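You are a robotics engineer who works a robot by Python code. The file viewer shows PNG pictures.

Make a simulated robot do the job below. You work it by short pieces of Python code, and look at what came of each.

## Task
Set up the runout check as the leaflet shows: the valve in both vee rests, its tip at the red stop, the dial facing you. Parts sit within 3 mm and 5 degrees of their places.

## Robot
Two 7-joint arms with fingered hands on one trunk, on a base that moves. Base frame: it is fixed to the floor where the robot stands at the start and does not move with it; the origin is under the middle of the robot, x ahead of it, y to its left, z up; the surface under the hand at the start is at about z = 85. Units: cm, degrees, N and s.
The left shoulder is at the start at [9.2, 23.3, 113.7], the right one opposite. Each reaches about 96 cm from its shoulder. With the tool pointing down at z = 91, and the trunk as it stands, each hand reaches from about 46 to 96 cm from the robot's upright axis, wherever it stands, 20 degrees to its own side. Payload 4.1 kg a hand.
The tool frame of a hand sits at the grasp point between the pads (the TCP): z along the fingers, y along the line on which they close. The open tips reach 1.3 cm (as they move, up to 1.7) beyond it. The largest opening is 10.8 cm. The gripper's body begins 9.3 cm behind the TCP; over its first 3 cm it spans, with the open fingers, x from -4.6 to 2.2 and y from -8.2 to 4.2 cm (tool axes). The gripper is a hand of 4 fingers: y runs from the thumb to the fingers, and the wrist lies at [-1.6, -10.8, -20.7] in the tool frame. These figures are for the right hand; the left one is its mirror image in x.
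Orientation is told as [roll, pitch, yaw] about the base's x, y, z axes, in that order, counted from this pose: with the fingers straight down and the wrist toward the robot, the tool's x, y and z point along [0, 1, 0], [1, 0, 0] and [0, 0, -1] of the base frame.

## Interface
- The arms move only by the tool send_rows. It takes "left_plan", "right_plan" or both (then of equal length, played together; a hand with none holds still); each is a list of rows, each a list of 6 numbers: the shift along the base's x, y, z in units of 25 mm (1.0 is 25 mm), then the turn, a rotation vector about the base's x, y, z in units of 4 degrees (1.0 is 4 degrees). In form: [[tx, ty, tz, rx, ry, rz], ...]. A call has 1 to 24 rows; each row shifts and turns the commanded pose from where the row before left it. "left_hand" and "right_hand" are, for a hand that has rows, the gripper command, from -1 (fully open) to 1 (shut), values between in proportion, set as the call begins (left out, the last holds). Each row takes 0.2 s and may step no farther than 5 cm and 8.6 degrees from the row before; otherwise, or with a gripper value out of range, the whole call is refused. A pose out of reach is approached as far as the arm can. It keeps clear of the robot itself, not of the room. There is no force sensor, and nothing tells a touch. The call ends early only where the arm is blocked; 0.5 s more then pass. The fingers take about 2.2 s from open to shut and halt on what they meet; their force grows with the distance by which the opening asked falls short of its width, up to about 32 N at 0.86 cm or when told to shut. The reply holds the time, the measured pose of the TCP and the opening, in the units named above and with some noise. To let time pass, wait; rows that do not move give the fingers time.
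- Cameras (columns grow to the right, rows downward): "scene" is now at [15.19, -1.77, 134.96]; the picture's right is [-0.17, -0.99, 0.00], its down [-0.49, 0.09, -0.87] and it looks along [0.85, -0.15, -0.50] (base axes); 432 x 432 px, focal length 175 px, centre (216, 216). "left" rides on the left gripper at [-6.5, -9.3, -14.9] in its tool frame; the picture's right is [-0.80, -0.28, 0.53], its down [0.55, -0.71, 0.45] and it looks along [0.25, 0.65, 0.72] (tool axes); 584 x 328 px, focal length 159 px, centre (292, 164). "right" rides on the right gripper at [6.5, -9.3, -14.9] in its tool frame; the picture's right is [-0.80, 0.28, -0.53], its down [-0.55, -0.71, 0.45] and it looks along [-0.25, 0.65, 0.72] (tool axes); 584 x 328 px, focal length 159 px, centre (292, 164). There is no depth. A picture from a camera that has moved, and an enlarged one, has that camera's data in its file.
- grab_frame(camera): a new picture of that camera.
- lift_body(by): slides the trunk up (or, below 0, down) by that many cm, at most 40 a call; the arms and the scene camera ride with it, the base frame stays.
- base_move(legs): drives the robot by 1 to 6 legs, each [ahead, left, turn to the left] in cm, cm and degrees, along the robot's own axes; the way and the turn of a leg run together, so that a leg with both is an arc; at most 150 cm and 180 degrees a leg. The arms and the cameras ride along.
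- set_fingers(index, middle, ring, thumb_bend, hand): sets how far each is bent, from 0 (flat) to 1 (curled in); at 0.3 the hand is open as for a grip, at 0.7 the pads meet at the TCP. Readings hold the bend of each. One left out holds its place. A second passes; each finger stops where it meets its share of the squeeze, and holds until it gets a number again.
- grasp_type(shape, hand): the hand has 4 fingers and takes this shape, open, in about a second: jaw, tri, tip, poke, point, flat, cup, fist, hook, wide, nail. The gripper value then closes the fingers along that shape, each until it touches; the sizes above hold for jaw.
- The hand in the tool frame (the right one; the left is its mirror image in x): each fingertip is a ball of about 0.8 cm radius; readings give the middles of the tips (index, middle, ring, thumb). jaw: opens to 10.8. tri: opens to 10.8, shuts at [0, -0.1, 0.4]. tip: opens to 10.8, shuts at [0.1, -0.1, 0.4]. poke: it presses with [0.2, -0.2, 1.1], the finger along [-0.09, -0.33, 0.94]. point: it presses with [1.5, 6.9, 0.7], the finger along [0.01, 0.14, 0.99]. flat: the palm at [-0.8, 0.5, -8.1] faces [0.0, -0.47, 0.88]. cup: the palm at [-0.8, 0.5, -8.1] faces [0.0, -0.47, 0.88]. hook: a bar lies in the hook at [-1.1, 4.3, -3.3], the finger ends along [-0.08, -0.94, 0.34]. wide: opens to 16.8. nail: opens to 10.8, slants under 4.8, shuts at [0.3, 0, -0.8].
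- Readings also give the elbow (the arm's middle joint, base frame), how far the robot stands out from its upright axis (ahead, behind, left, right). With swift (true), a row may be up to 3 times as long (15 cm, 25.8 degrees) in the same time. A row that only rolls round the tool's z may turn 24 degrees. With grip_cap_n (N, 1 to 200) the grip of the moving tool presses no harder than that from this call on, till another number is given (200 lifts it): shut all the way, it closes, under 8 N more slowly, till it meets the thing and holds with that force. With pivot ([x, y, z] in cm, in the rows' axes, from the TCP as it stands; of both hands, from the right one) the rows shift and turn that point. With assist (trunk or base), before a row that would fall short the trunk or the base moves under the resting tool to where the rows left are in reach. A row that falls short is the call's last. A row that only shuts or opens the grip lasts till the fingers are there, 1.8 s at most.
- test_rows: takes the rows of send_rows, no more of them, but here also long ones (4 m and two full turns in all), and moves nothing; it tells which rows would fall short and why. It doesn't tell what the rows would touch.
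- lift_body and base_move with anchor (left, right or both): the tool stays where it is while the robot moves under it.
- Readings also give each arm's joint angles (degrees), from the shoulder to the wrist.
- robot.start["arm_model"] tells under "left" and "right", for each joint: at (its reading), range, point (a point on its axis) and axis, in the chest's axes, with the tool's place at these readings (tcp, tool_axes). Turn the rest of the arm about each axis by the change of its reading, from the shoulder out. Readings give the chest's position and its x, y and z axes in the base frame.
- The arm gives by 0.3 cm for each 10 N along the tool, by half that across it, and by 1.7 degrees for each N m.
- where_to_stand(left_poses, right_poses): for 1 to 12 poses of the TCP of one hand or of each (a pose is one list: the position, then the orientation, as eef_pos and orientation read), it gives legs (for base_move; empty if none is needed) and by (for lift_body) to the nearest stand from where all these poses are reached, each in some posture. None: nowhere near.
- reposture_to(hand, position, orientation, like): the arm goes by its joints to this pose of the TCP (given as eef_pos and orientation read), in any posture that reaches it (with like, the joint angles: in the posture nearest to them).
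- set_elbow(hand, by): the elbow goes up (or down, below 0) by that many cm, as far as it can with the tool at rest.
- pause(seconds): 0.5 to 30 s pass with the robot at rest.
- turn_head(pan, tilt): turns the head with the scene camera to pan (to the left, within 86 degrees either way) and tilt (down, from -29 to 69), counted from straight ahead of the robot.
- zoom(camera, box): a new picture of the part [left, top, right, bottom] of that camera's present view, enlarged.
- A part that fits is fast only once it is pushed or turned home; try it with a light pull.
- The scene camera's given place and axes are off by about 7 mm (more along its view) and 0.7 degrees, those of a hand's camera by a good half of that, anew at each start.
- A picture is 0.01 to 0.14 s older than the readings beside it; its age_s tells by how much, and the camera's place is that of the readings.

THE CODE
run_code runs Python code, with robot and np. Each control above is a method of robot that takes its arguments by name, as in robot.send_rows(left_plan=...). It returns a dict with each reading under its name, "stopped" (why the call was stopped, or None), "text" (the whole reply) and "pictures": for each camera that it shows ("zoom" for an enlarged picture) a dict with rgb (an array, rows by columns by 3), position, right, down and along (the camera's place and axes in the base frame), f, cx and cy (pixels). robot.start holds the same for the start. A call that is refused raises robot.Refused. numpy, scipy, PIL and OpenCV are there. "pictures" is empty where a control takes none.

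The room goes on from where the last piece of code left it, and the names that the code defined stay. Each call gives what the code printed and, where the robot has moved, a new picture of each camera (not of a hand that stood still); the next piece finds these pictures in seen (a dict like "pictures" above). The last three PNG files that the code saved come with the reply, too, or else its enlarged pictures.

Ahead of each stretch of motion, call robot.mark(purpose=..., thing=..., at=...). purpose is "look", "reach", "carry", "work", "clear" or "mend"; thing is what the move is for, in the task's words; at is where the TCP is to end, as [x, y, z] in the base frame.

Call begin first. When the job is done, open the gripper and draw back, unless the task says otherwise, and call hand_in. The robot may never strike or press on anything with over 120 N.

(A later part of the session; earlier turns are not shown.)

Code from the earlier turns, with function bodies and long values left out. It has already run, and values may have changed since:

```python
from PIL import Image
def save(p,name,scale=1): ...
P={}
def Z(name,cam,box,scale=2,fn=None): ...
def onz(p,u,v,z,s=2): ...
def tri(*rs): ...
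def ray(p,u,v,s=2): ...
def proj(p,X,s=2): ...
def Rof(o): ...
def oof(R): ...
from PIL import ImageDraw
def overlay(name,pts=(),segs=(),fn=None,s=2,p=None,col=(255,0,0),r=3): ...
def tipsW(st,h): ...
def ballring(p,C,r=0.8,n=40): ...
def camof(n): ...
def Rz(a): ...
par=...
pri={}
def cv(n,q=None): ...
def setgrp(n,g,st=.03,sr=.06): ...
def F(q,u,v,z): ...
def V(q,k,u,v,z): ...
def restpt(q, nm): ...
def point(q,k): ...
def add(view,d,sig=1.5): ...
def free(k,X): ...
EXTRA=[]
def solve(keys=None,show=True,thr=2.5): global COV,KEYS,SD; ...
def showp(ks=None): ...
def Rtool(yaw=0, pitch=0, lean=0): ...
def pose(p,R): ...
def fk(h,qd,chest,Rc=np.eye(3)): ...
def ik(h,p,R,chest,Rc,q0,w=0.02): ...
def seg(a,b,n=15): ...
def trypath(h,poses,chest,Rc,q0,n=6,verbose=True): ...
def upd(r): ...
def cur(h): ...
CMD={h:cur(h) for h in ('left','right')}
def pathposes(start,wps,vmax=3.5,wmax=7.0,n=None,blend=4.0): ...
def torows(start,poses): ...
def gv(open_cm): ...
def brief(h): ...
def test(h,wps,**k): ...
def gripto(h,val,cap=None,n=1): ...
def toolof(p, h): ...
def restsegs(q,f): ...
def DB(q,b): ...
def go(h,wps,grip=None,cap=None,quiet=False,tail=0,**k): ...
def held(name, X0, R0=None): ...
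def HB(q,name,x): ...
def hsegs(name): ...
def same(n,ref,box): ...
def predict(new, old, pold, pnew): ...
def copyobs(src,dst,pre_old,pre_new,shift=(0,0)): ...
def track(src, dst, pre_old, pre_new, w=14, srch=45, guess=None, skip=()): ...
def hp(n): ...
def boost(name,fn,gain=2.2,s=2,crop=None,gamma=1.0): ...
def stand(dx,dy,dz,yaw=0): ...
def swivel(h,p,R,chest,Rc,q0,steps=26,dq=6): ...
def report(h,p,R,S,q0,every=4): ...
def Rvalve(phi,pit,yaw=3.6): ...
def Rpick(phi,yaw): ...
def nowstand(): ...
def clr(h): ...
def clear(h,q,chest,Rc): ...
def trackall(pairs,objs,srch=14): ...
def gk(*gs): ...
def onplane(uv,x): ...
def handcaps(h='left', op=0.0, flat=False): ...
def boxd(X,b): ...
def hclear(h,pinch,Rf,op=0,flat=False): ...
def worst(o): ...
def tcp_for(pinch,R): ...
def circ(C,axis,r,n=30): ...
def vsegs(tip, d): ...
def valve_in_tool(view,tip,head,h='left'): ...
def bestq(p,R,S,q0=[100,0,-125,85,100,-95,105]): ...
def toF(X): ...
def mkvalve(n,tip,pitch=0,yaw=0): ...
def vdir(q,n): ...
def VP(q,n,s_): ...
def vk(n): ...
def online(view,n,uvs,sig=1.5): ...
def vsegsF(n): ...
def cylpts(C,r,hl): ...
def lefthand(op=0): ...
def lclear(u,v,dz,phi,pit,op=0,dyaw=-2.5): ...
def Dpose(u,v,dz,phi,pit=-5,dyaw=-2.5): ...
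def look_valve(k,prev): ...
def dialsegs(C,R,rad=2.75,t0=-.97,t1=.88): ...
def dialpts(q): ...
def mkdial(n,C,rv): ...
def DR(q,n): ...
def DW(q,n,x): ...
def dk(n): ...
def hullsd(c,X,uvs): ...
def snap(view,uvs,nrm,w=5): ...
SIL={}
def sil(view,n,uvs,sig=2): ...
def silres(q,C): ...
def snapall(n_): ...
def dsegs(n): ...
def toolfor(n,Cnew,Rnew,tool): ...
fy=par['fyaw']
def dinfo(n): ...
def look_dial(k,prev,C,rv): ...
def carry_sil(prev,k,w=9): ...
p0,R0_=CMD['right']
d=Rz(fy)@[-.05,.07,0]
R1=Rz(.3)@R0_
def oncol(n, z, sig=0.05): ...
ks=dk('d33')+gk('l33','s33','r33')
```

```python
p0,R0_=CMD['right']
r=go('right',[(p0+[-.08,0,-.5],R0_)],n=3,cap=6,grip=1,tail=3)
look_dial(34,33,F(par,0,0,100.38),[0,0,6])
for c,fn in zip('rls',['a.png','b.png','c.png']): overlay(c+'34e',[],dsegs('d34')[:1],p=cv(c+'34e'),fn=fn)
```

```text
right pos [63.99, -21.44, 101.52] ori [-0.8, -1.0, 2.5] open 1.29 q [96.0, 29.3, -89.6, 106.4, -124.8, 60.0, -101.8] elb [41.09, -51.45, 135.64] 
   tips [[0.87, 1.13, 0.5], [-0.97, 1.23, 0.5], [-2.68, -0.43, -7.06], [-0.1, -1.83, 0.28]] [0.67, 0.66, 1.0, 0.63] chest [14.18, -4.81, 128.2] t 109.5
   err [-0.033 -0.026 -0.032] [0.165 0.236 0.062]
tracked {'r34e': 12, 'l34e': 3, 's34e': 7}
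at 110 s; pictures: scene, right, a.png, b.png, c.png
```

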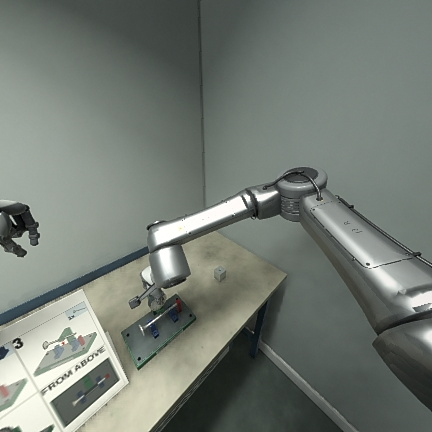

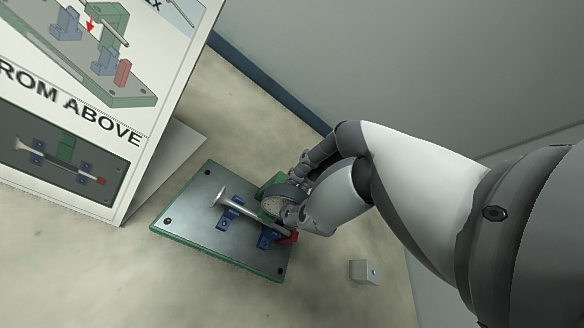

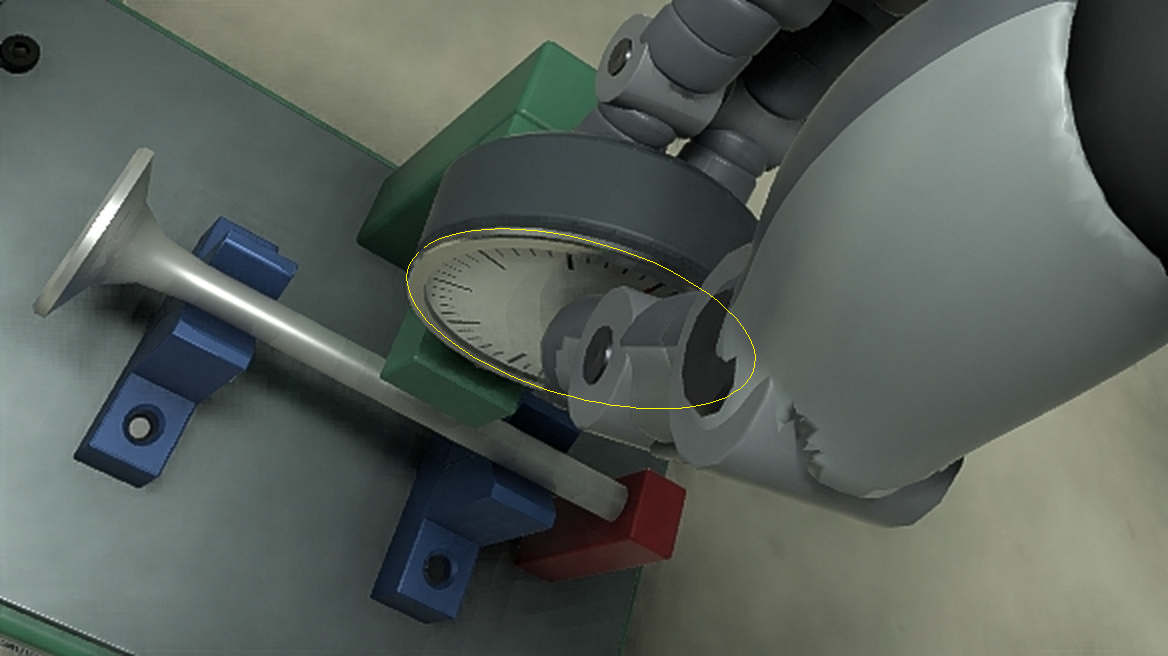

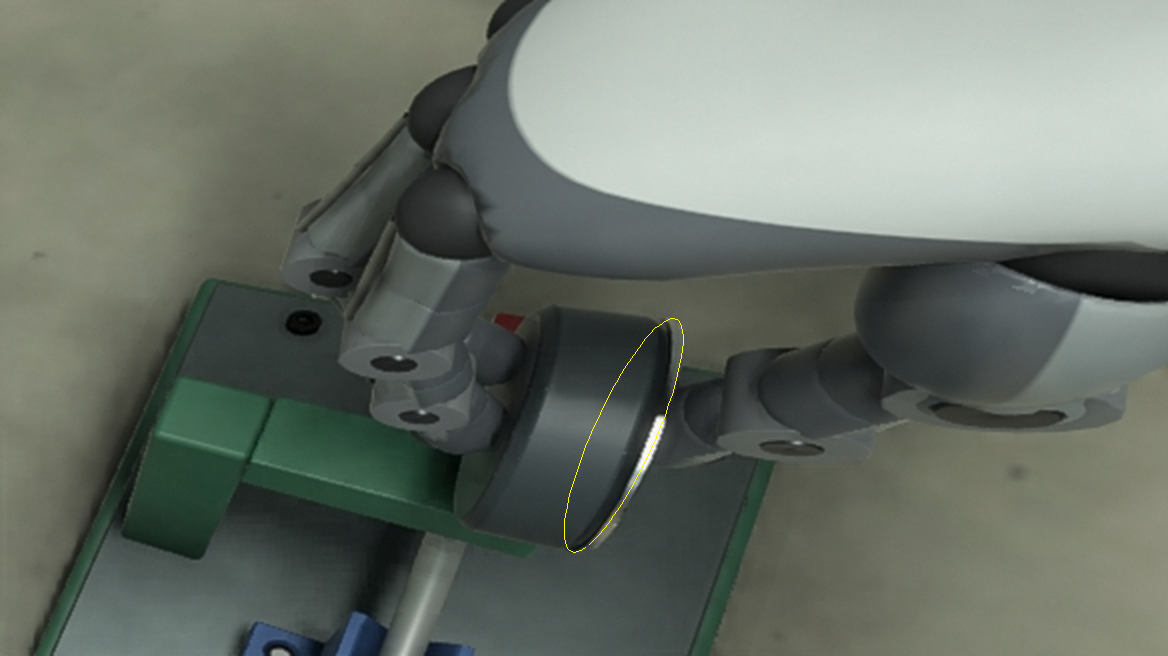

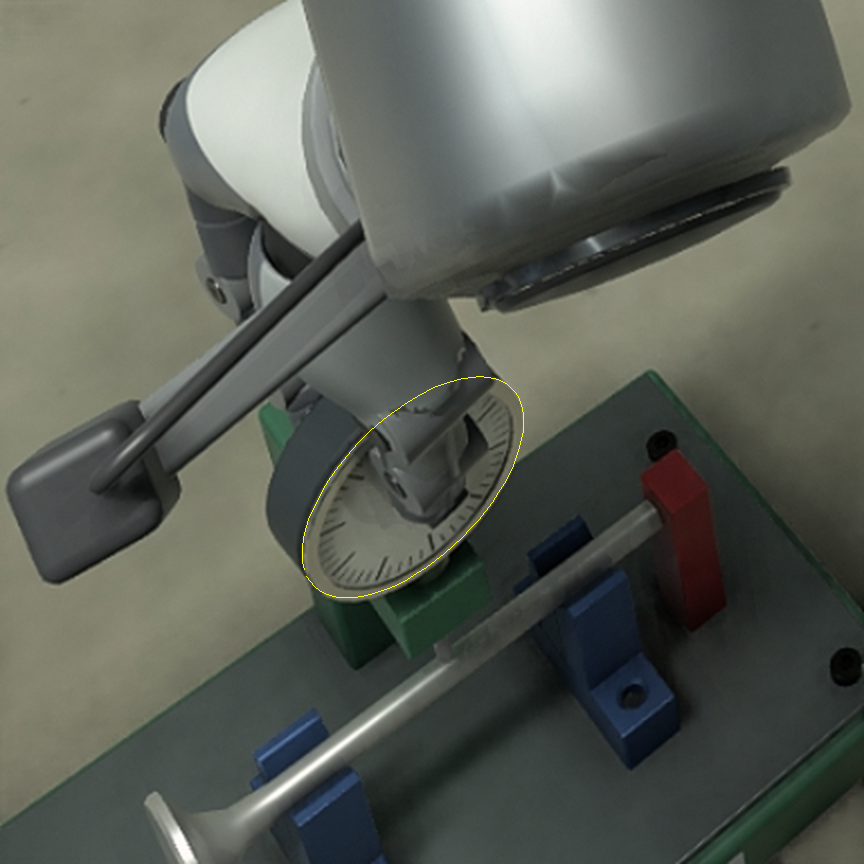

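```python
import inspect
print(CMD['right'])
dinfo('d34')
```

```text
(array([ 64.023, -21.414, 101.552]), array([[-0.042,  0.999,  0.022],
       [ 0.999,  0.043, -0.016],
       [-0.017,  0.021, -1.   ]]))
d34 centre [  0.     0.   100.38] tip [ 0.     0.    92.633] step [ 0.    0.   94.64] rot [0.0, 0.0, 6.0]
at 110 s; pictures: none, as the robot has not moved
```

```python
print([k for k in SIL])
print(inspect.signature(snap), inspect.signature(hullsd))
last=max(int(n[1:]) for v,n in SIL)
print(last)
for c in 'rls':
    overlay(f'{c}34e',segs=dsegs('d34'),p=cv(f'{c}34e'),fn=f'{c}34o.png')
```

```text
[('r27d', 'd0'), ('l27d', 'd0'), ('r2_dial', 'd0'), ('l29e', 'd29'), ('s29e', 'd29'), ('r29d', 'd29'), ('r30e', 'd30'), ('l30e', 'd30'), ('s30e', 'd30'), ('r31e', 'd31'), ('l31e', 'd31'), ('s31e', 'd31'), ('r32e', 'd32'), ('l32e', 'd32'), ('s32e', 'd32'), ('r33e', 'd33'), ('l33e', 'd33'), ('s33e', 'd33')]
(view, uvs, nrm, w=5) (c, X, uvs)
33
at 110 s; pictures: r34o.png, l34o.png, s34o.png
```

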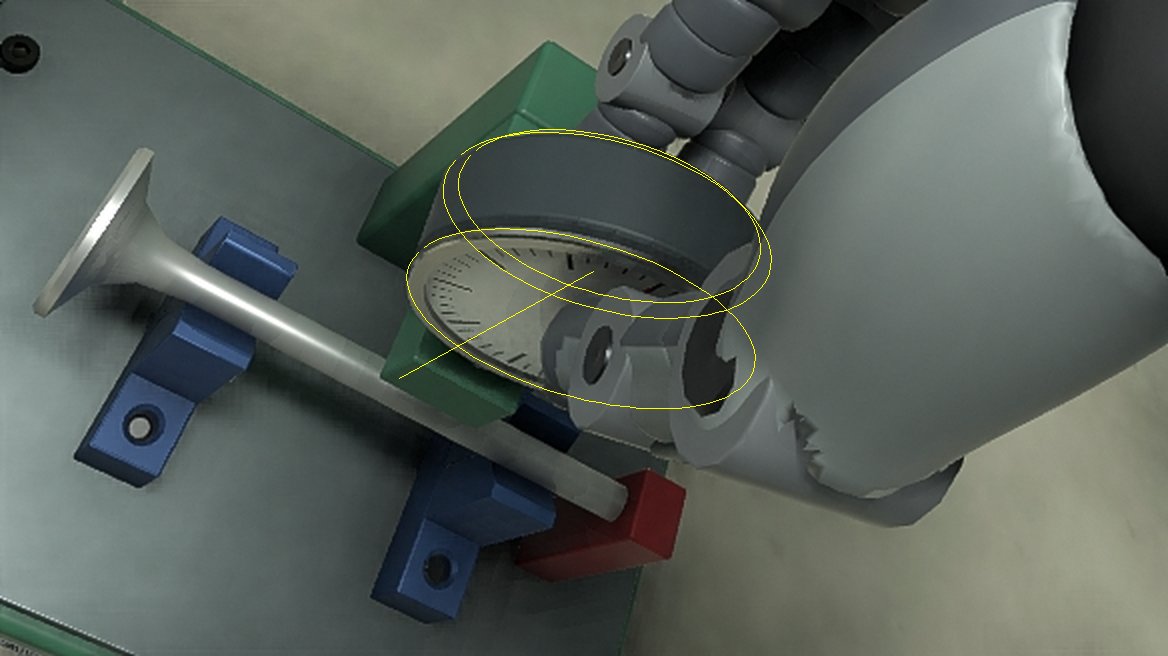

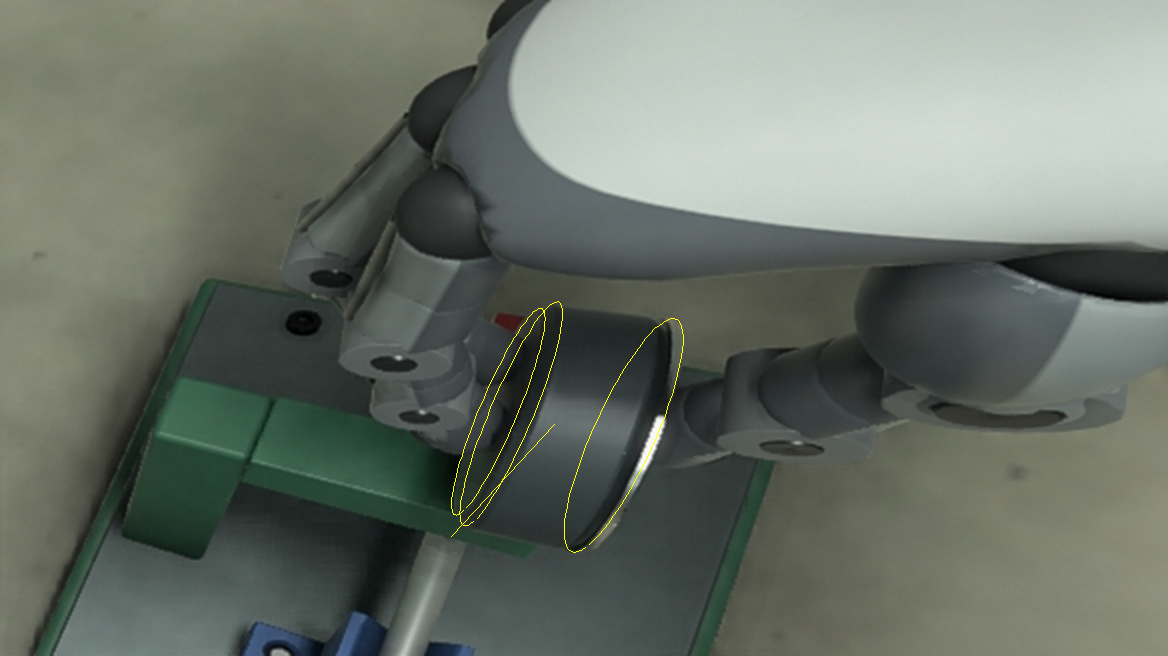

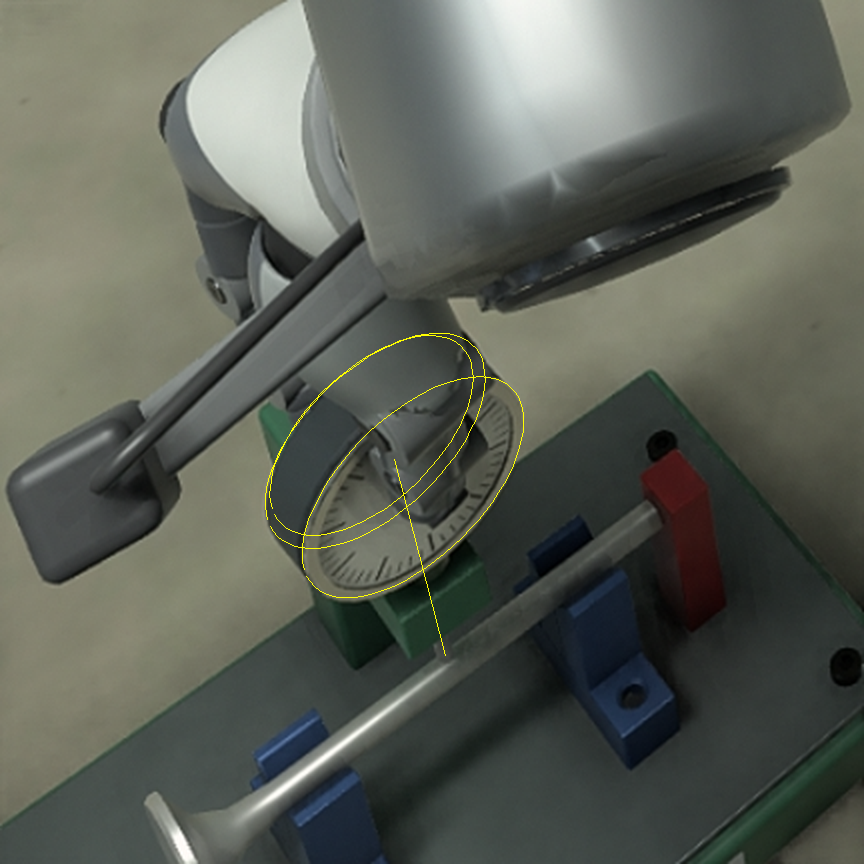

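```python
def carry_all(prev,k,w=9):
    for c in 'rls':
        uv,sg=SIL[(f'{c}{prev}e',f'd{prev}')]
        X0=proj(cv(f'{c}{prev}e'),DW(par,f'd{prev}',dialpts(par))); X1=proj(cv(f'{c}{k}e'),DW(par,f'd{k}',dialpts(par)))
        j=np.linalg.norm(uv[:,None]-X0[None],axis=2).argmin(1); nu=uv+X1[j]-X0[j]
        sd,nr=hullsd(cv(f'{c}{k}e'),DW(par,f'd{k}',dialpts(par)),nu)
        SIL[(f'{c}{k}e',f'd{k}')]=[snap(f'{c}{k}e',nu-sd[:,None]*nr,nr,w),sg]
carry_all(33,34,7)
oncol('d34',95.9)
solve(dk('d34')+gk('r34','l34','s34'),show=False)
dinfo('d34'); print({k:round(SD[k],2) for k in dk('d34')})
def showsil(k):
    for c in 'rls':
        n=f'{c}{k}e'
        overlay(n,segs=dsegs(f'd{k}'),p=cv(n),fn=f'{c}{k}o.png')
        im=Image.open(f'{c}{k}o.png'); d=ImageDraw.Draw(im)
        for u,v in SIL[(n,f'd{k}')][0]:
            d.ellipse([u-2,v-2,u+2,v+2],outline=(255,0,0))
        im.save(f'{c}{k}o.png')
        print(c,np.round(hullsd(cv(n),DW(par,f'd{k}',dialpts(par)),SIL[(n,f'd{k}')][0])[0],1))
showsil(34)
```

```text
d34 centre [  0.05   -0.004 100.275] tip [-0.109 -0.005 92.529] step [-0.068 -0.005 94.535] rot [0.08, 1.18, 7.67]
{'d34x': np.float64(0.02), 'd34y': np.float64(0.02), 'd34z': np.float64(0.04), 'd34r0': np.float64(0.71), 'd34r1': np.float64(0.36), 'd34r2': np.float64(0.57)}
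r [-1.1  0.8 -1.6  1.3  1.3  0.5 -0.7  0.2  0.8  1.7]
l [ -1.6  -1.2  -1.3   0.4   1.   -1.3  -2.1  -1.9  -2.   -3.   -0.7 -10.3]
s [-0.9 -1.   0.1  0.6 -0.6  1.2  1.  -5.1 -5.3 -0.7]
at 110 s; pictures: r34o.png, l34o.png, s34o.png
```

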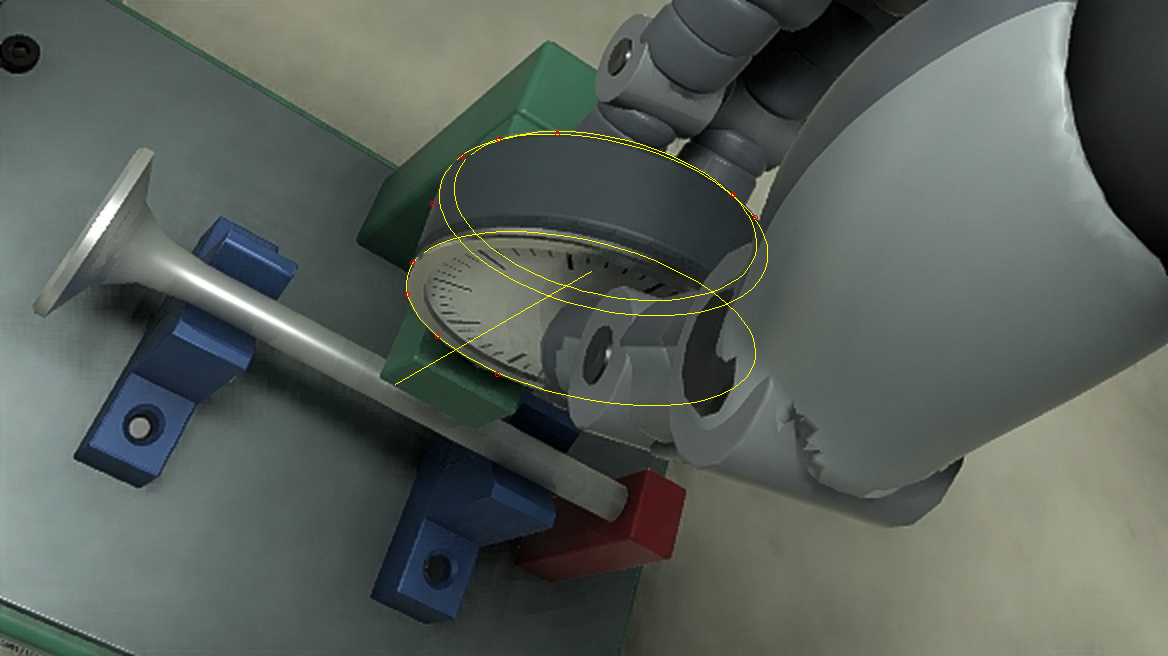

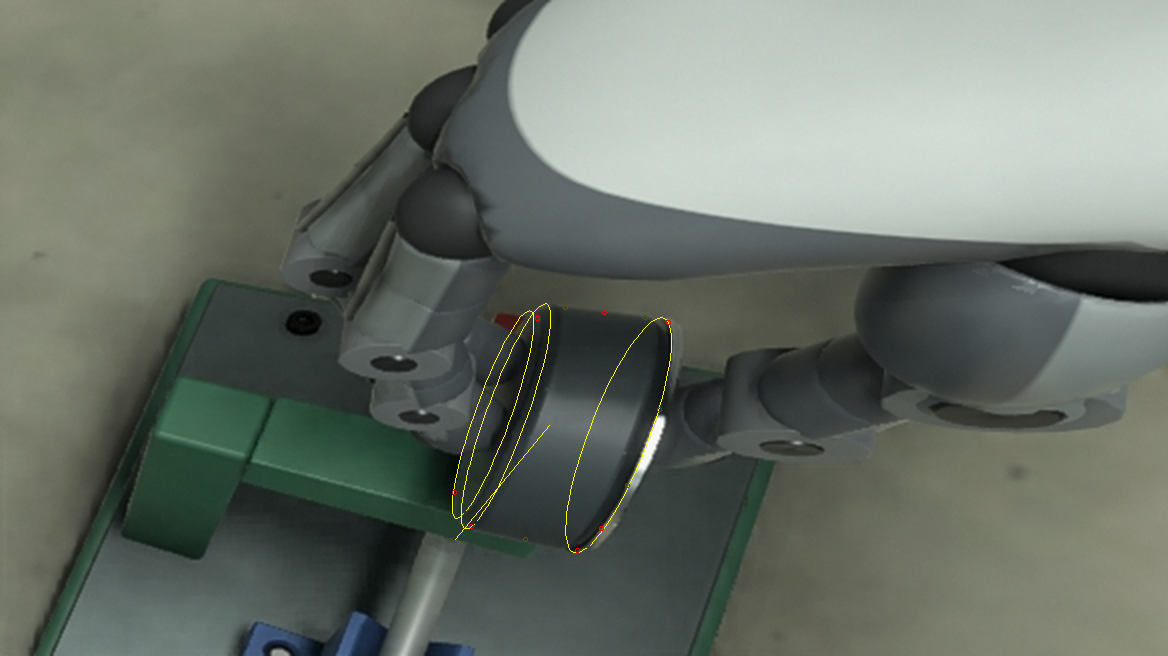

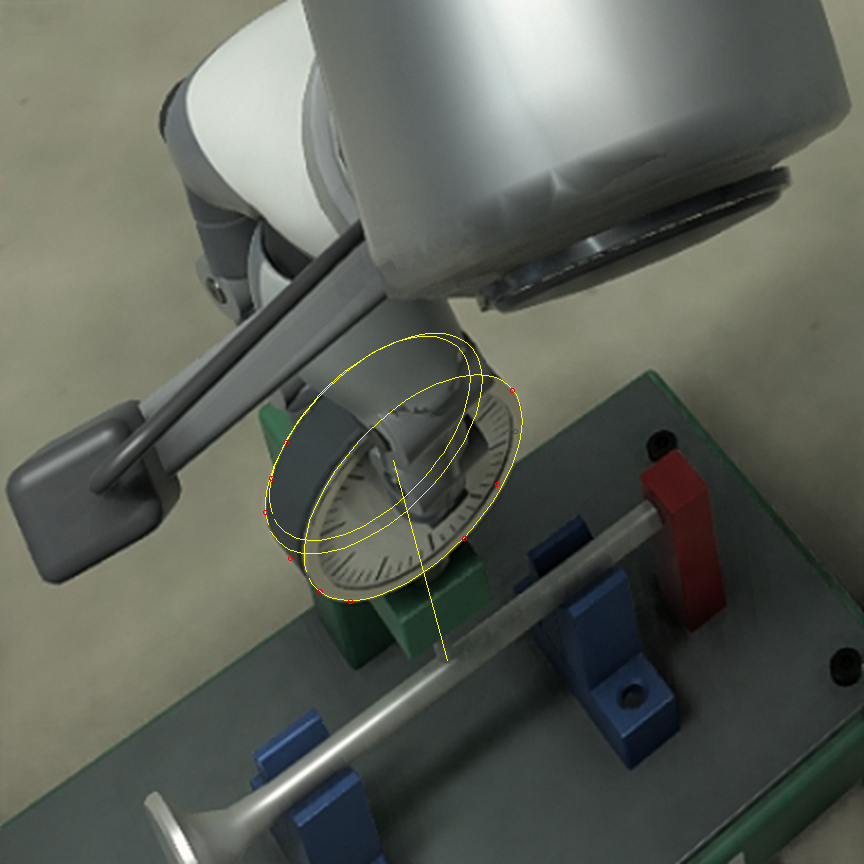

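```python
def crop(name,box,k=3,fn=None,gam=0.7):
    a=np.asarray(P[name]['rgb']).astype(np.uint8)
    im=Image.fromarray(a); im=im.resize((im.width*2,im.height*2),Image.LANCZOS).crop(box)
    im=im.resize((im.width*k,im.height*k),Image.BICUBIC)
    x=np.asarray(im).astype(float)/255; x=(x**gam*255).astype(np.uint8)
    im=Image.fromarray(x); d=ImageDraw.Draw(im)
    for u in range((box[0]//20+1)*20,box[2],20):
        d.line([(u-box[0])*k,0,(u-box[0])*k,8],fill=(255,0,0)); d.text(((u-box[0])*k+2,8),str(u),fill=(255,255,0))
    for v in range((box[1]//20+1)*20,box[3],20):
        d.line([0,(v-box[1])*k,8,(v-box[1])*k],fill=(255,0,0)); d.text((10,(v-box[1])*k-4),str(v),fill=(255,255,0))
    im.save(fn or name+'_c.png')
crop('l34e',[420,280,720,580],3)
crop('s34e',[250,340,550,680],3)
print({k:round(par[k],3) for k in par if k.startswith('d') and not k[1].isdigit()})
```

```text
{'dbx': 67.717, 'dby': -51.325, 'dba': 3.966, 'dbw': 1.972, 'dbh': 4.899, 'dcz': 93.813, 'dfu': -0.928, 'da': 4.0, 'dR': 2.786, 'dRb': 2.793, 'du0': -0.992, 'du1': 0.704, 'du2': 0.903, 'dR2': 2.582, 'dtip': 7.747, 'dstep': 5.74}
at 110 s; pictures: l34e_c.png, s34e_c.png
```

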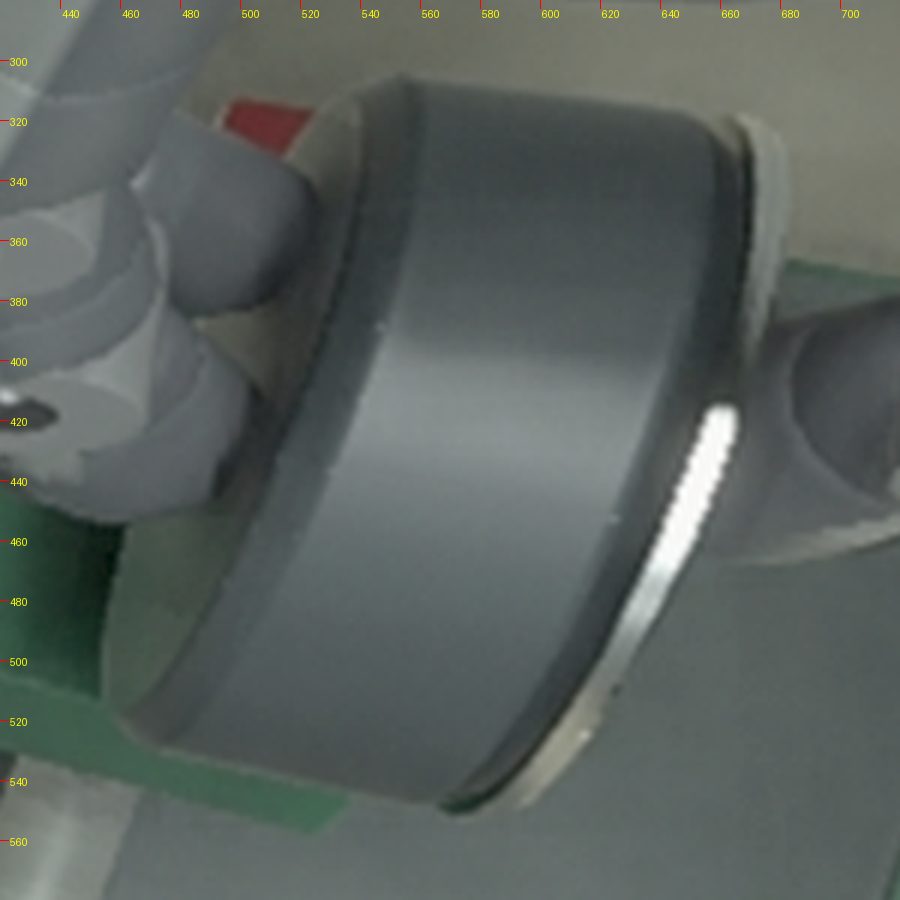

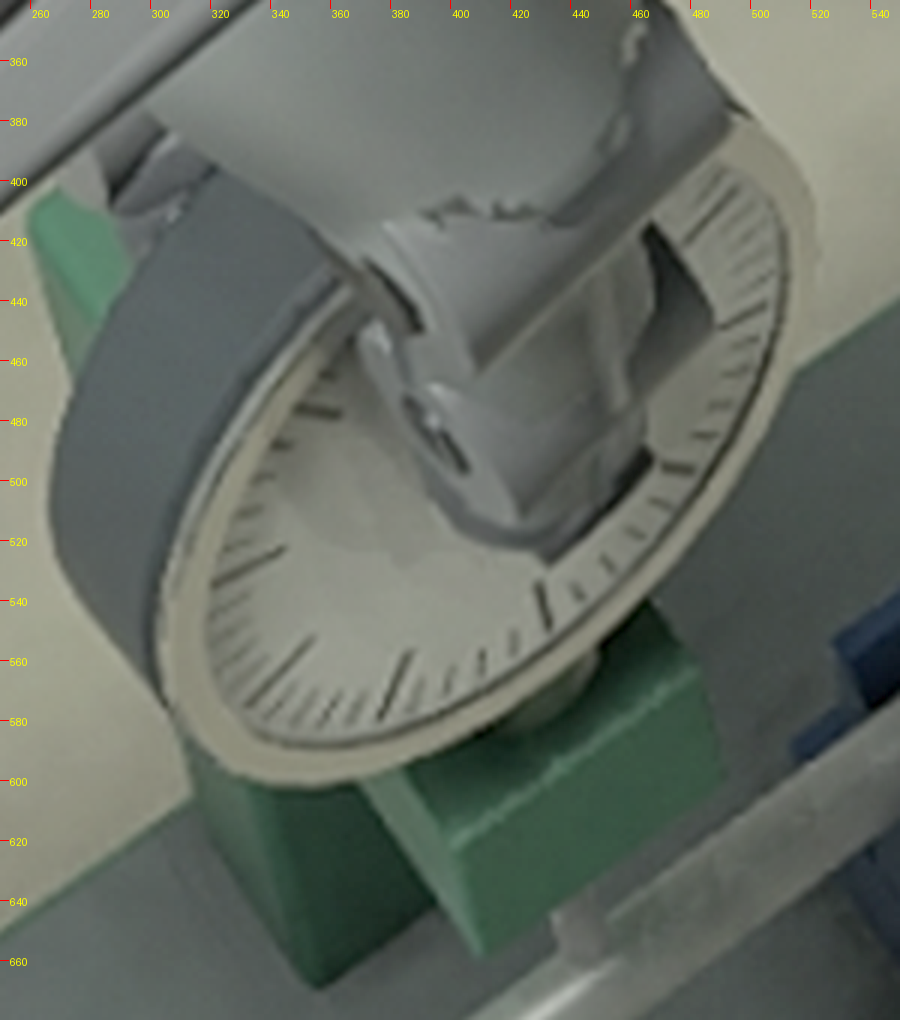

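```python
sil('l34e','d34',[(683.3,346.7),(678.3,325),(679.3,376.7),(666,423.3),(646.7,466.7),(633.3,495),(618.3,523.3),(600,545),(603.3,312.3),(555,304.7),(530,316.7),(516.7,330.7),(520,539),(473.3,529.3),(454,503.3),(459.3,466.7)],2)
sil('s34e','d34',[(522.7,413.3),(513.3,390),(513.3,468.3),(490,510),(466.7,539.3),(416.7,580),(350,602.3),(316.7,590.7),(285,550.7),(266.3,506.7),(275,466.7),(295,429.3)],2)
solve(dk('d34')+gk('r34','l34','s34'),show=False)
dinfo('d34'); print({k:round(SD[k],2) for k in dk('d34')})
showsil(34)
print([ (k,round(par[k],2),round(SD.get(k,0),2)) for k in par if k.startswith('f')][:20])
```

```text
d34 centre [ -0.037   0.015 100.353] tip [-0.063 -0.018 92.606] step [-0.056 -0.01  94.613] rot [-0.23, 0.21, 7.44]
{'d34x': np.float64(0.02), 'd34y': np.float64(0.02), 'd34z': np.float64(0.04), 'd34r0': np.float64(0.7), 'd34r1': np.float64(0.28), 'd34r2': np.float64(0.32)}
r [-0.9  1.5 -0.3  2.2  1.7  0.5 -1.3 -0.4  0.9  1.8]
l [ 1.1 -0.5  0.8  0.5 -1.2 -0.5  1.5  1.2 -1.8 -0.5 -1.   0.9 -1.8 -1.   1.6  2.3]
s [-0.3  0.5  0.7  1.5  2.3  1.9  0.5  0.5  0.3  0.6  1.1  0.6]
[('fx', 63.83, 0), ('fy', -21.43, 0), ('fyaw', 3.61, 0)]
at 110 s; pictures: r34o.png, l34o.png, s34o.png
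```

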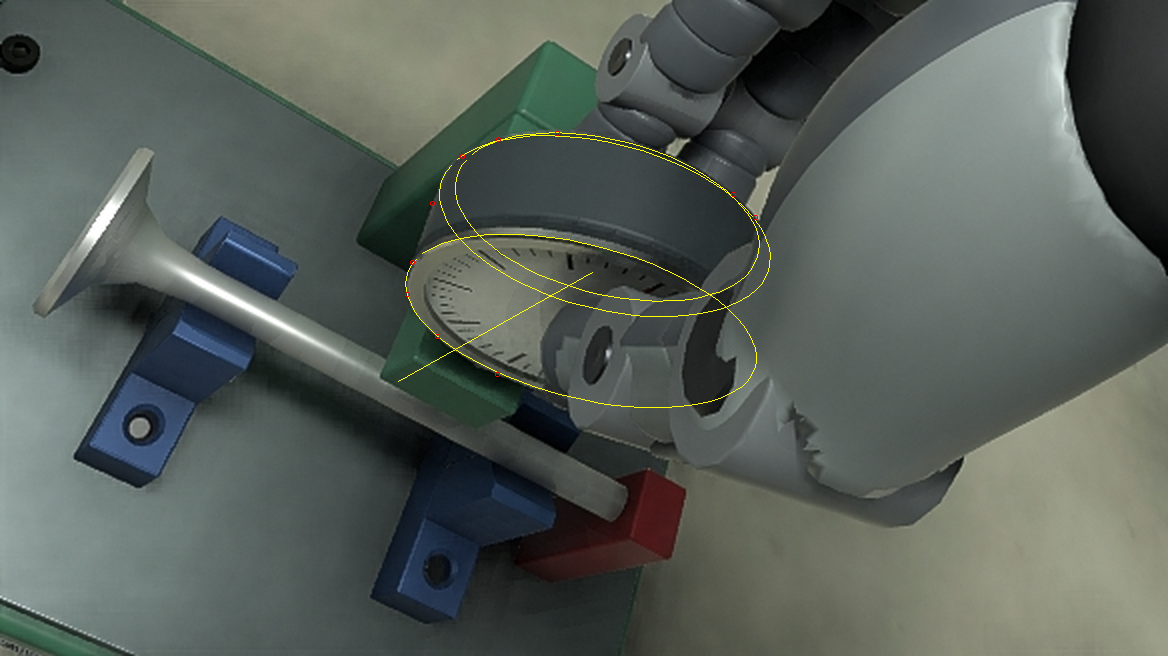

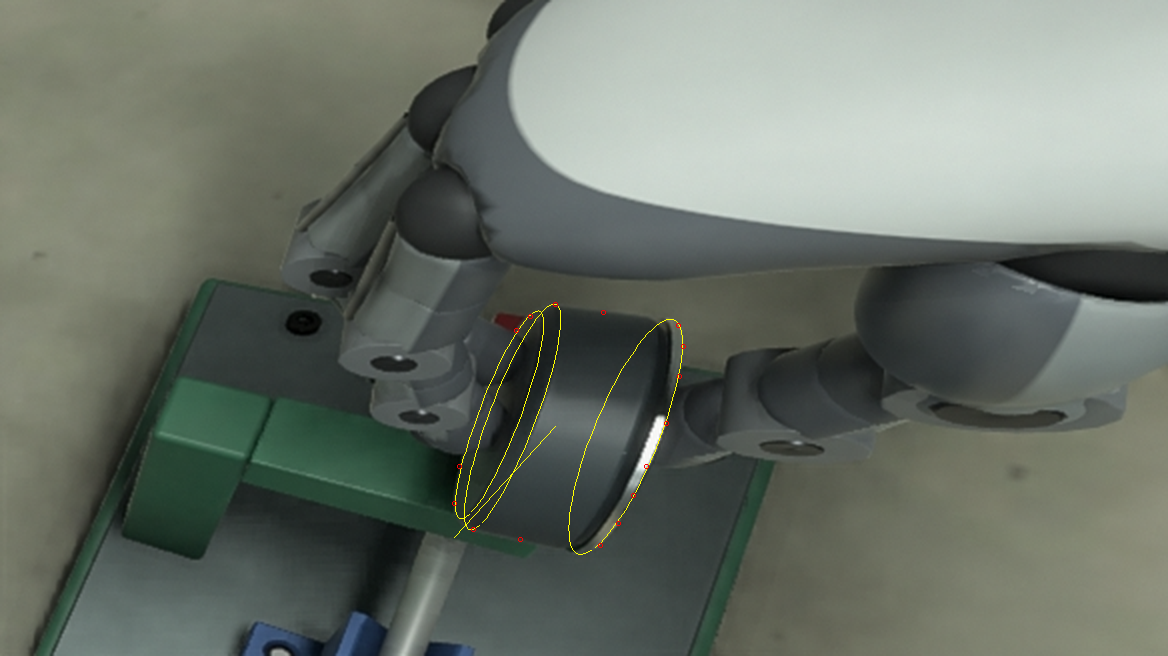

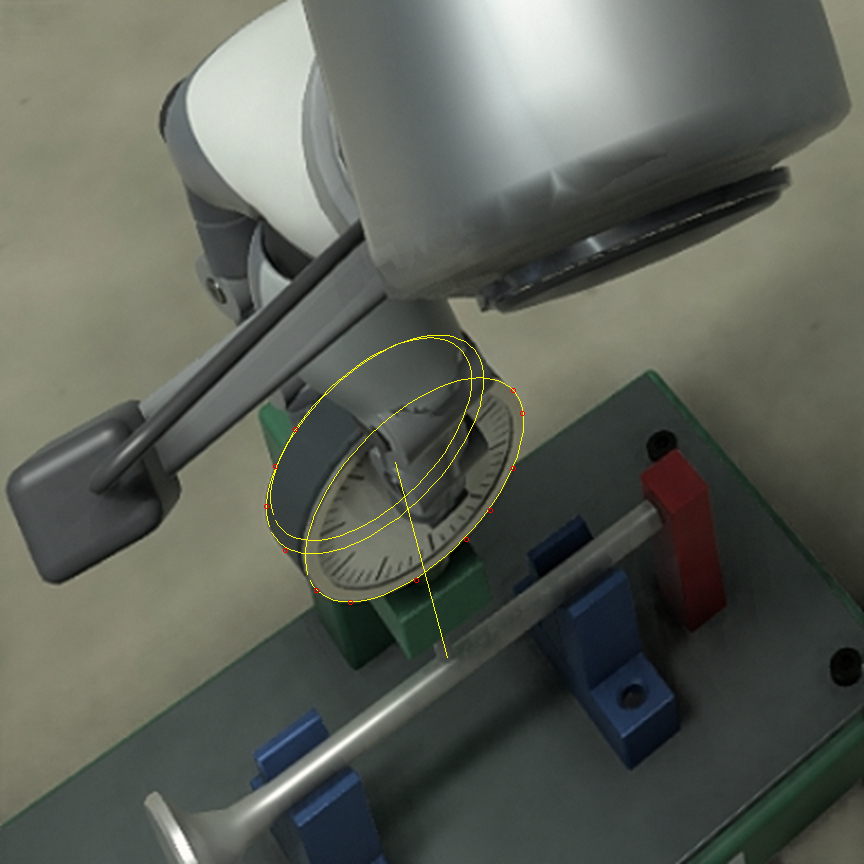

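```python
p0,R0=CMD['right']; H=F(par,0,0,p0[2])
D=Rz(-3.8)
p1=H+D@(p0-H); R1=D@R0
print(test('right',[(p1,R1)]))
robot.mark(purpose='work',thing='dial',at=[float(x) for x in p1])
go('right',[(p1,R1)],n=3)
look_dial(35,34,DW(par,'d34',[0,0,0]),[0,0,3.6])
carry_all(34,35,5)
oncol('d35',95.9)
solve(dk('d35')+gk('r35','l35','s35'),show=False)
dinfo('d35'); showsil(35)
```

```text
1 every row is in reach
right fingertips at the last pose, as now bent (base frame): [[65.2, -20.6, 100.9], [65.3, -22.4, 101.1], [63.3, -24.1, 108.5], [62.3, -21.6, 101.1]]
{'stopped': None, 'text': 'every row is in reach\nright fingertips at the last pose, as now bent (base frame): [[65.2, -20.6, 100.9], [65.3, -22.4, 101.1], [63.3, -24.1, 108.5], [62.3, -21.6, 101.1]]', 'every row is in reach': '', 'right fingertips at the last pose, as now bent (base frame)': [[65.2, -20.6, 100.9], [65.3, -22.4, 101.1], [63.3, -24.1, 108.5], [62.3, -21.6, 101.1]], 'pictures': {}}
right pos [63.98, -21.48, 101.52] ori [-1.0, -1.1, -1.2] open 1.32 q [96.1, 28.3, -89.3, 106.5, -125.6, 63.2, -97.9] elb [41.32, -50.76, 135.58] 
   tips [[0.87, 1.13, 0.5], [-0.97, 1.23, 0.5], [-2.68, -0.43, -7.06], [-0.1, -1.83, 0.28]] [0.67, 0.66, 1.0, 0.63] chest [14.2, -4.82, 128.2] t 110.6
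   err [-0.044 -0.052 -0.032] [-0.022  0.13   0.158]
tracked {'r35e': 10, 'l35e': 3, 's35e': 7}
d35 centre [ -0.034   0.008 100.382] tip [-0.04  -0.011 92.634] step [-0.039 -0.006 94.641] rot [-0.14, 0.05, 3.76]
r [ 1.6  0.6 -1.2  1.3  1.  -0.1 -1.1 -0.7  1.7  2.8]
l [ 2.   0.8 -0.5 -0.9 -0.3 -1.3  0.1  2.  -1.6 -2.3 -2.1  0.7 -1.9 -2.3  1.5  1.3]
s [ 1.3 -0.9 -4.3 -4.3  2.3  2.   1.1 -2.4  0.3 -0.4  1.1 -0.7]
at 111 s; pictures: scene, right, r35o.png, l35o.png, s35o.png
```

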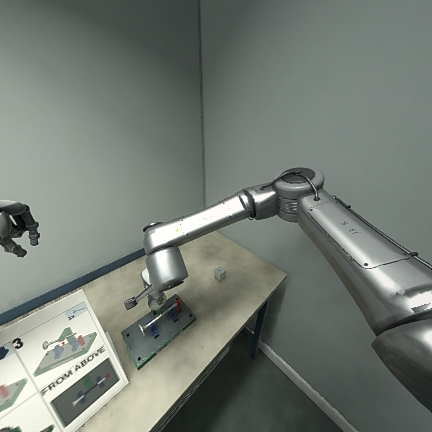

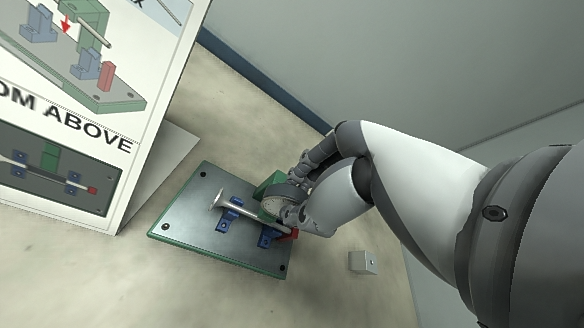

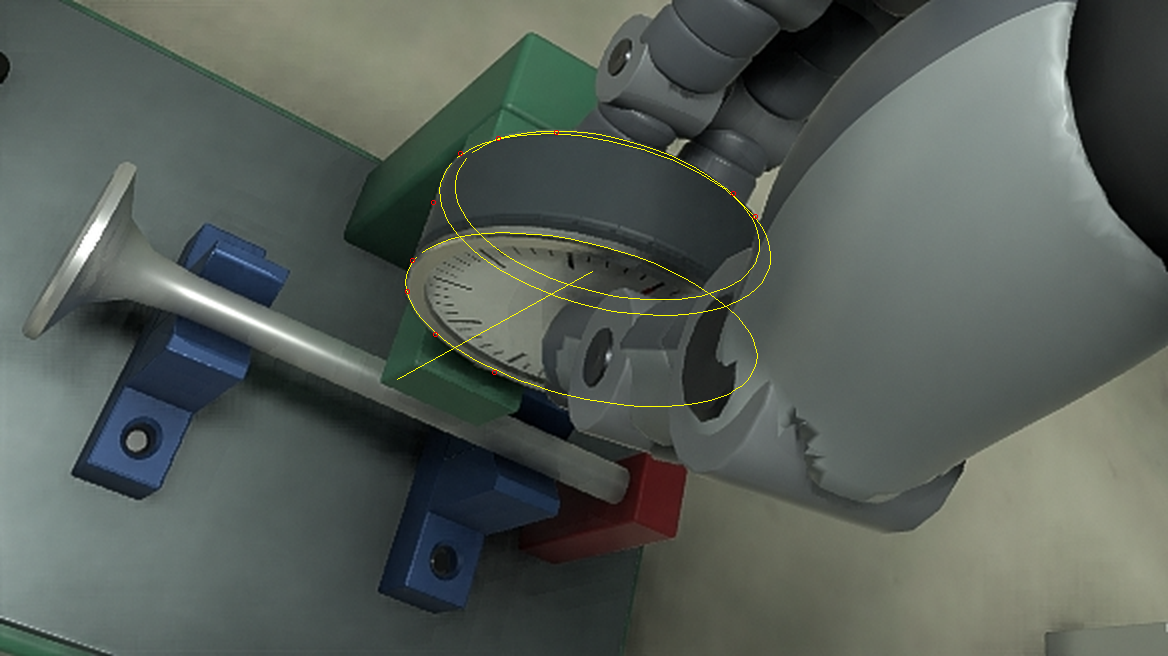

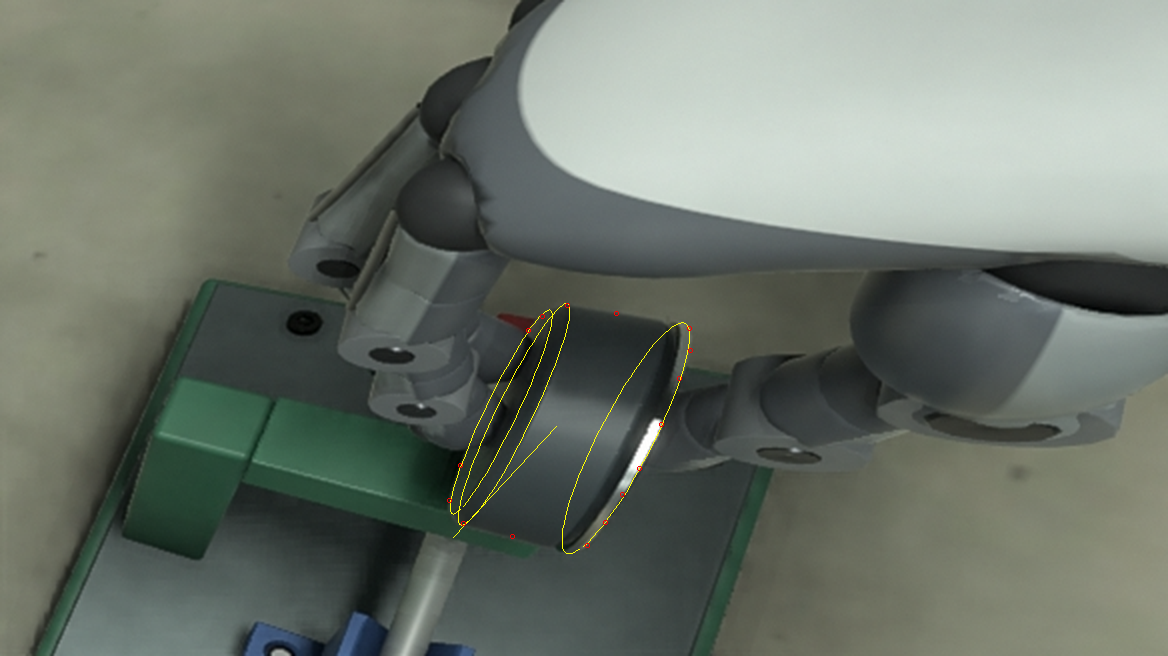

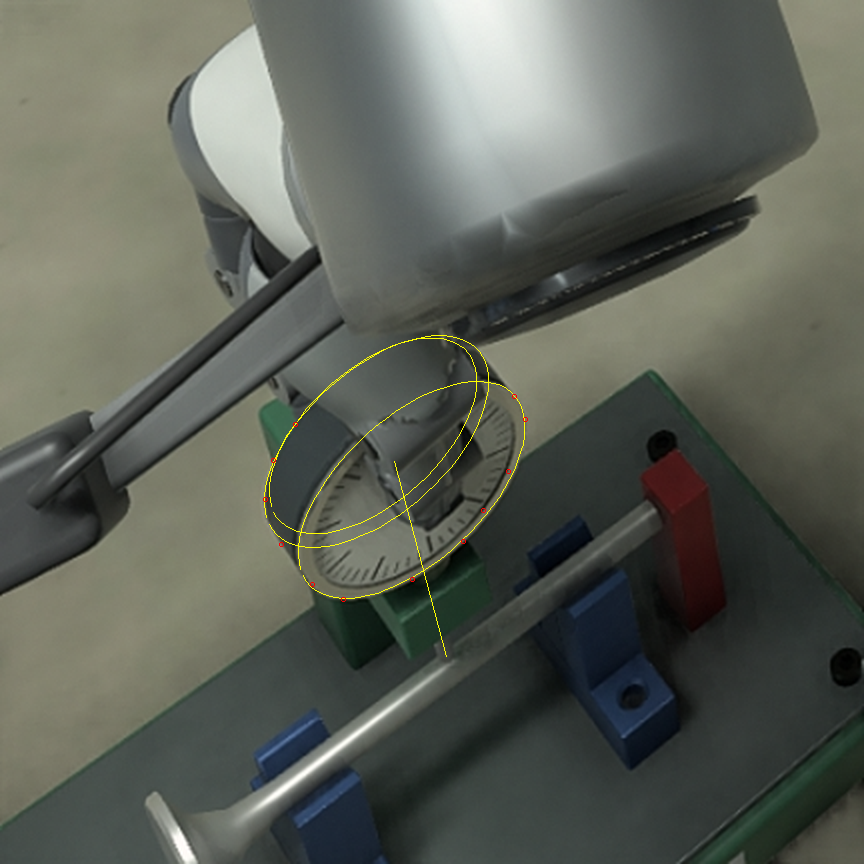

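```python
p0,R0=CMD['right']
print(test('right',[(p0+[0,0,8],R0),(np.array([55,-34,116.]),Rtool(-15))])['text'])
robot.mark(purpose='clear',thing='dial',at=[float(x) for x in p0])
gripto('right',gv(6))
look_dial(36,35,DW(par,'d35',[0,0,0]),[0,0,3.7])
for c in 'rls':
    overlay(f'{c}36e',segs=dsegs('d36'),p=cv(f'{c}36e'),fn=f'{c}36o.png')
```

```text
9 every row is in reach
right fingertips at the last pose, as now bent (base frame): [[56.3, -33.5, 115.3], [56.1, -35.3, 115.4], [53.8, -36.6, 122.9], [53.3, -33.7, 115.5]]
every row is in reach
right fingertips at the last pose, as now bent (base frame): [[56.3, -33.5, 115.3], [56.1, -35.3, 115.4], [53.8, -36.6, 122.9], [53.3, -33.7, 115.5]]
right pos [64.06, -21.47, 101.33] ori [-1.0, -1.1, -1.2] open 6.06 q [96.1, 28.2, -89.4, 106.4, -125.6, 63.2, -97.9] elb [41.47, -50.62, 135.86] 
   tips [[0.9, 3.73, 0.47], [-0.93, 3.61, 0.45], [-2.69, -0.8, -6.07], [-0.45, -3.88, 0.23]] [0.48, 0.48, 0.95, 0.47] chest [14.19, -4.81, 128.2] t 112.4
tracked {'r36e': 7, 'l36e': 2, 's36e': 6}
at 112 s; pictures: scene, right, r36o.png, l36o.png, s36o.png
```

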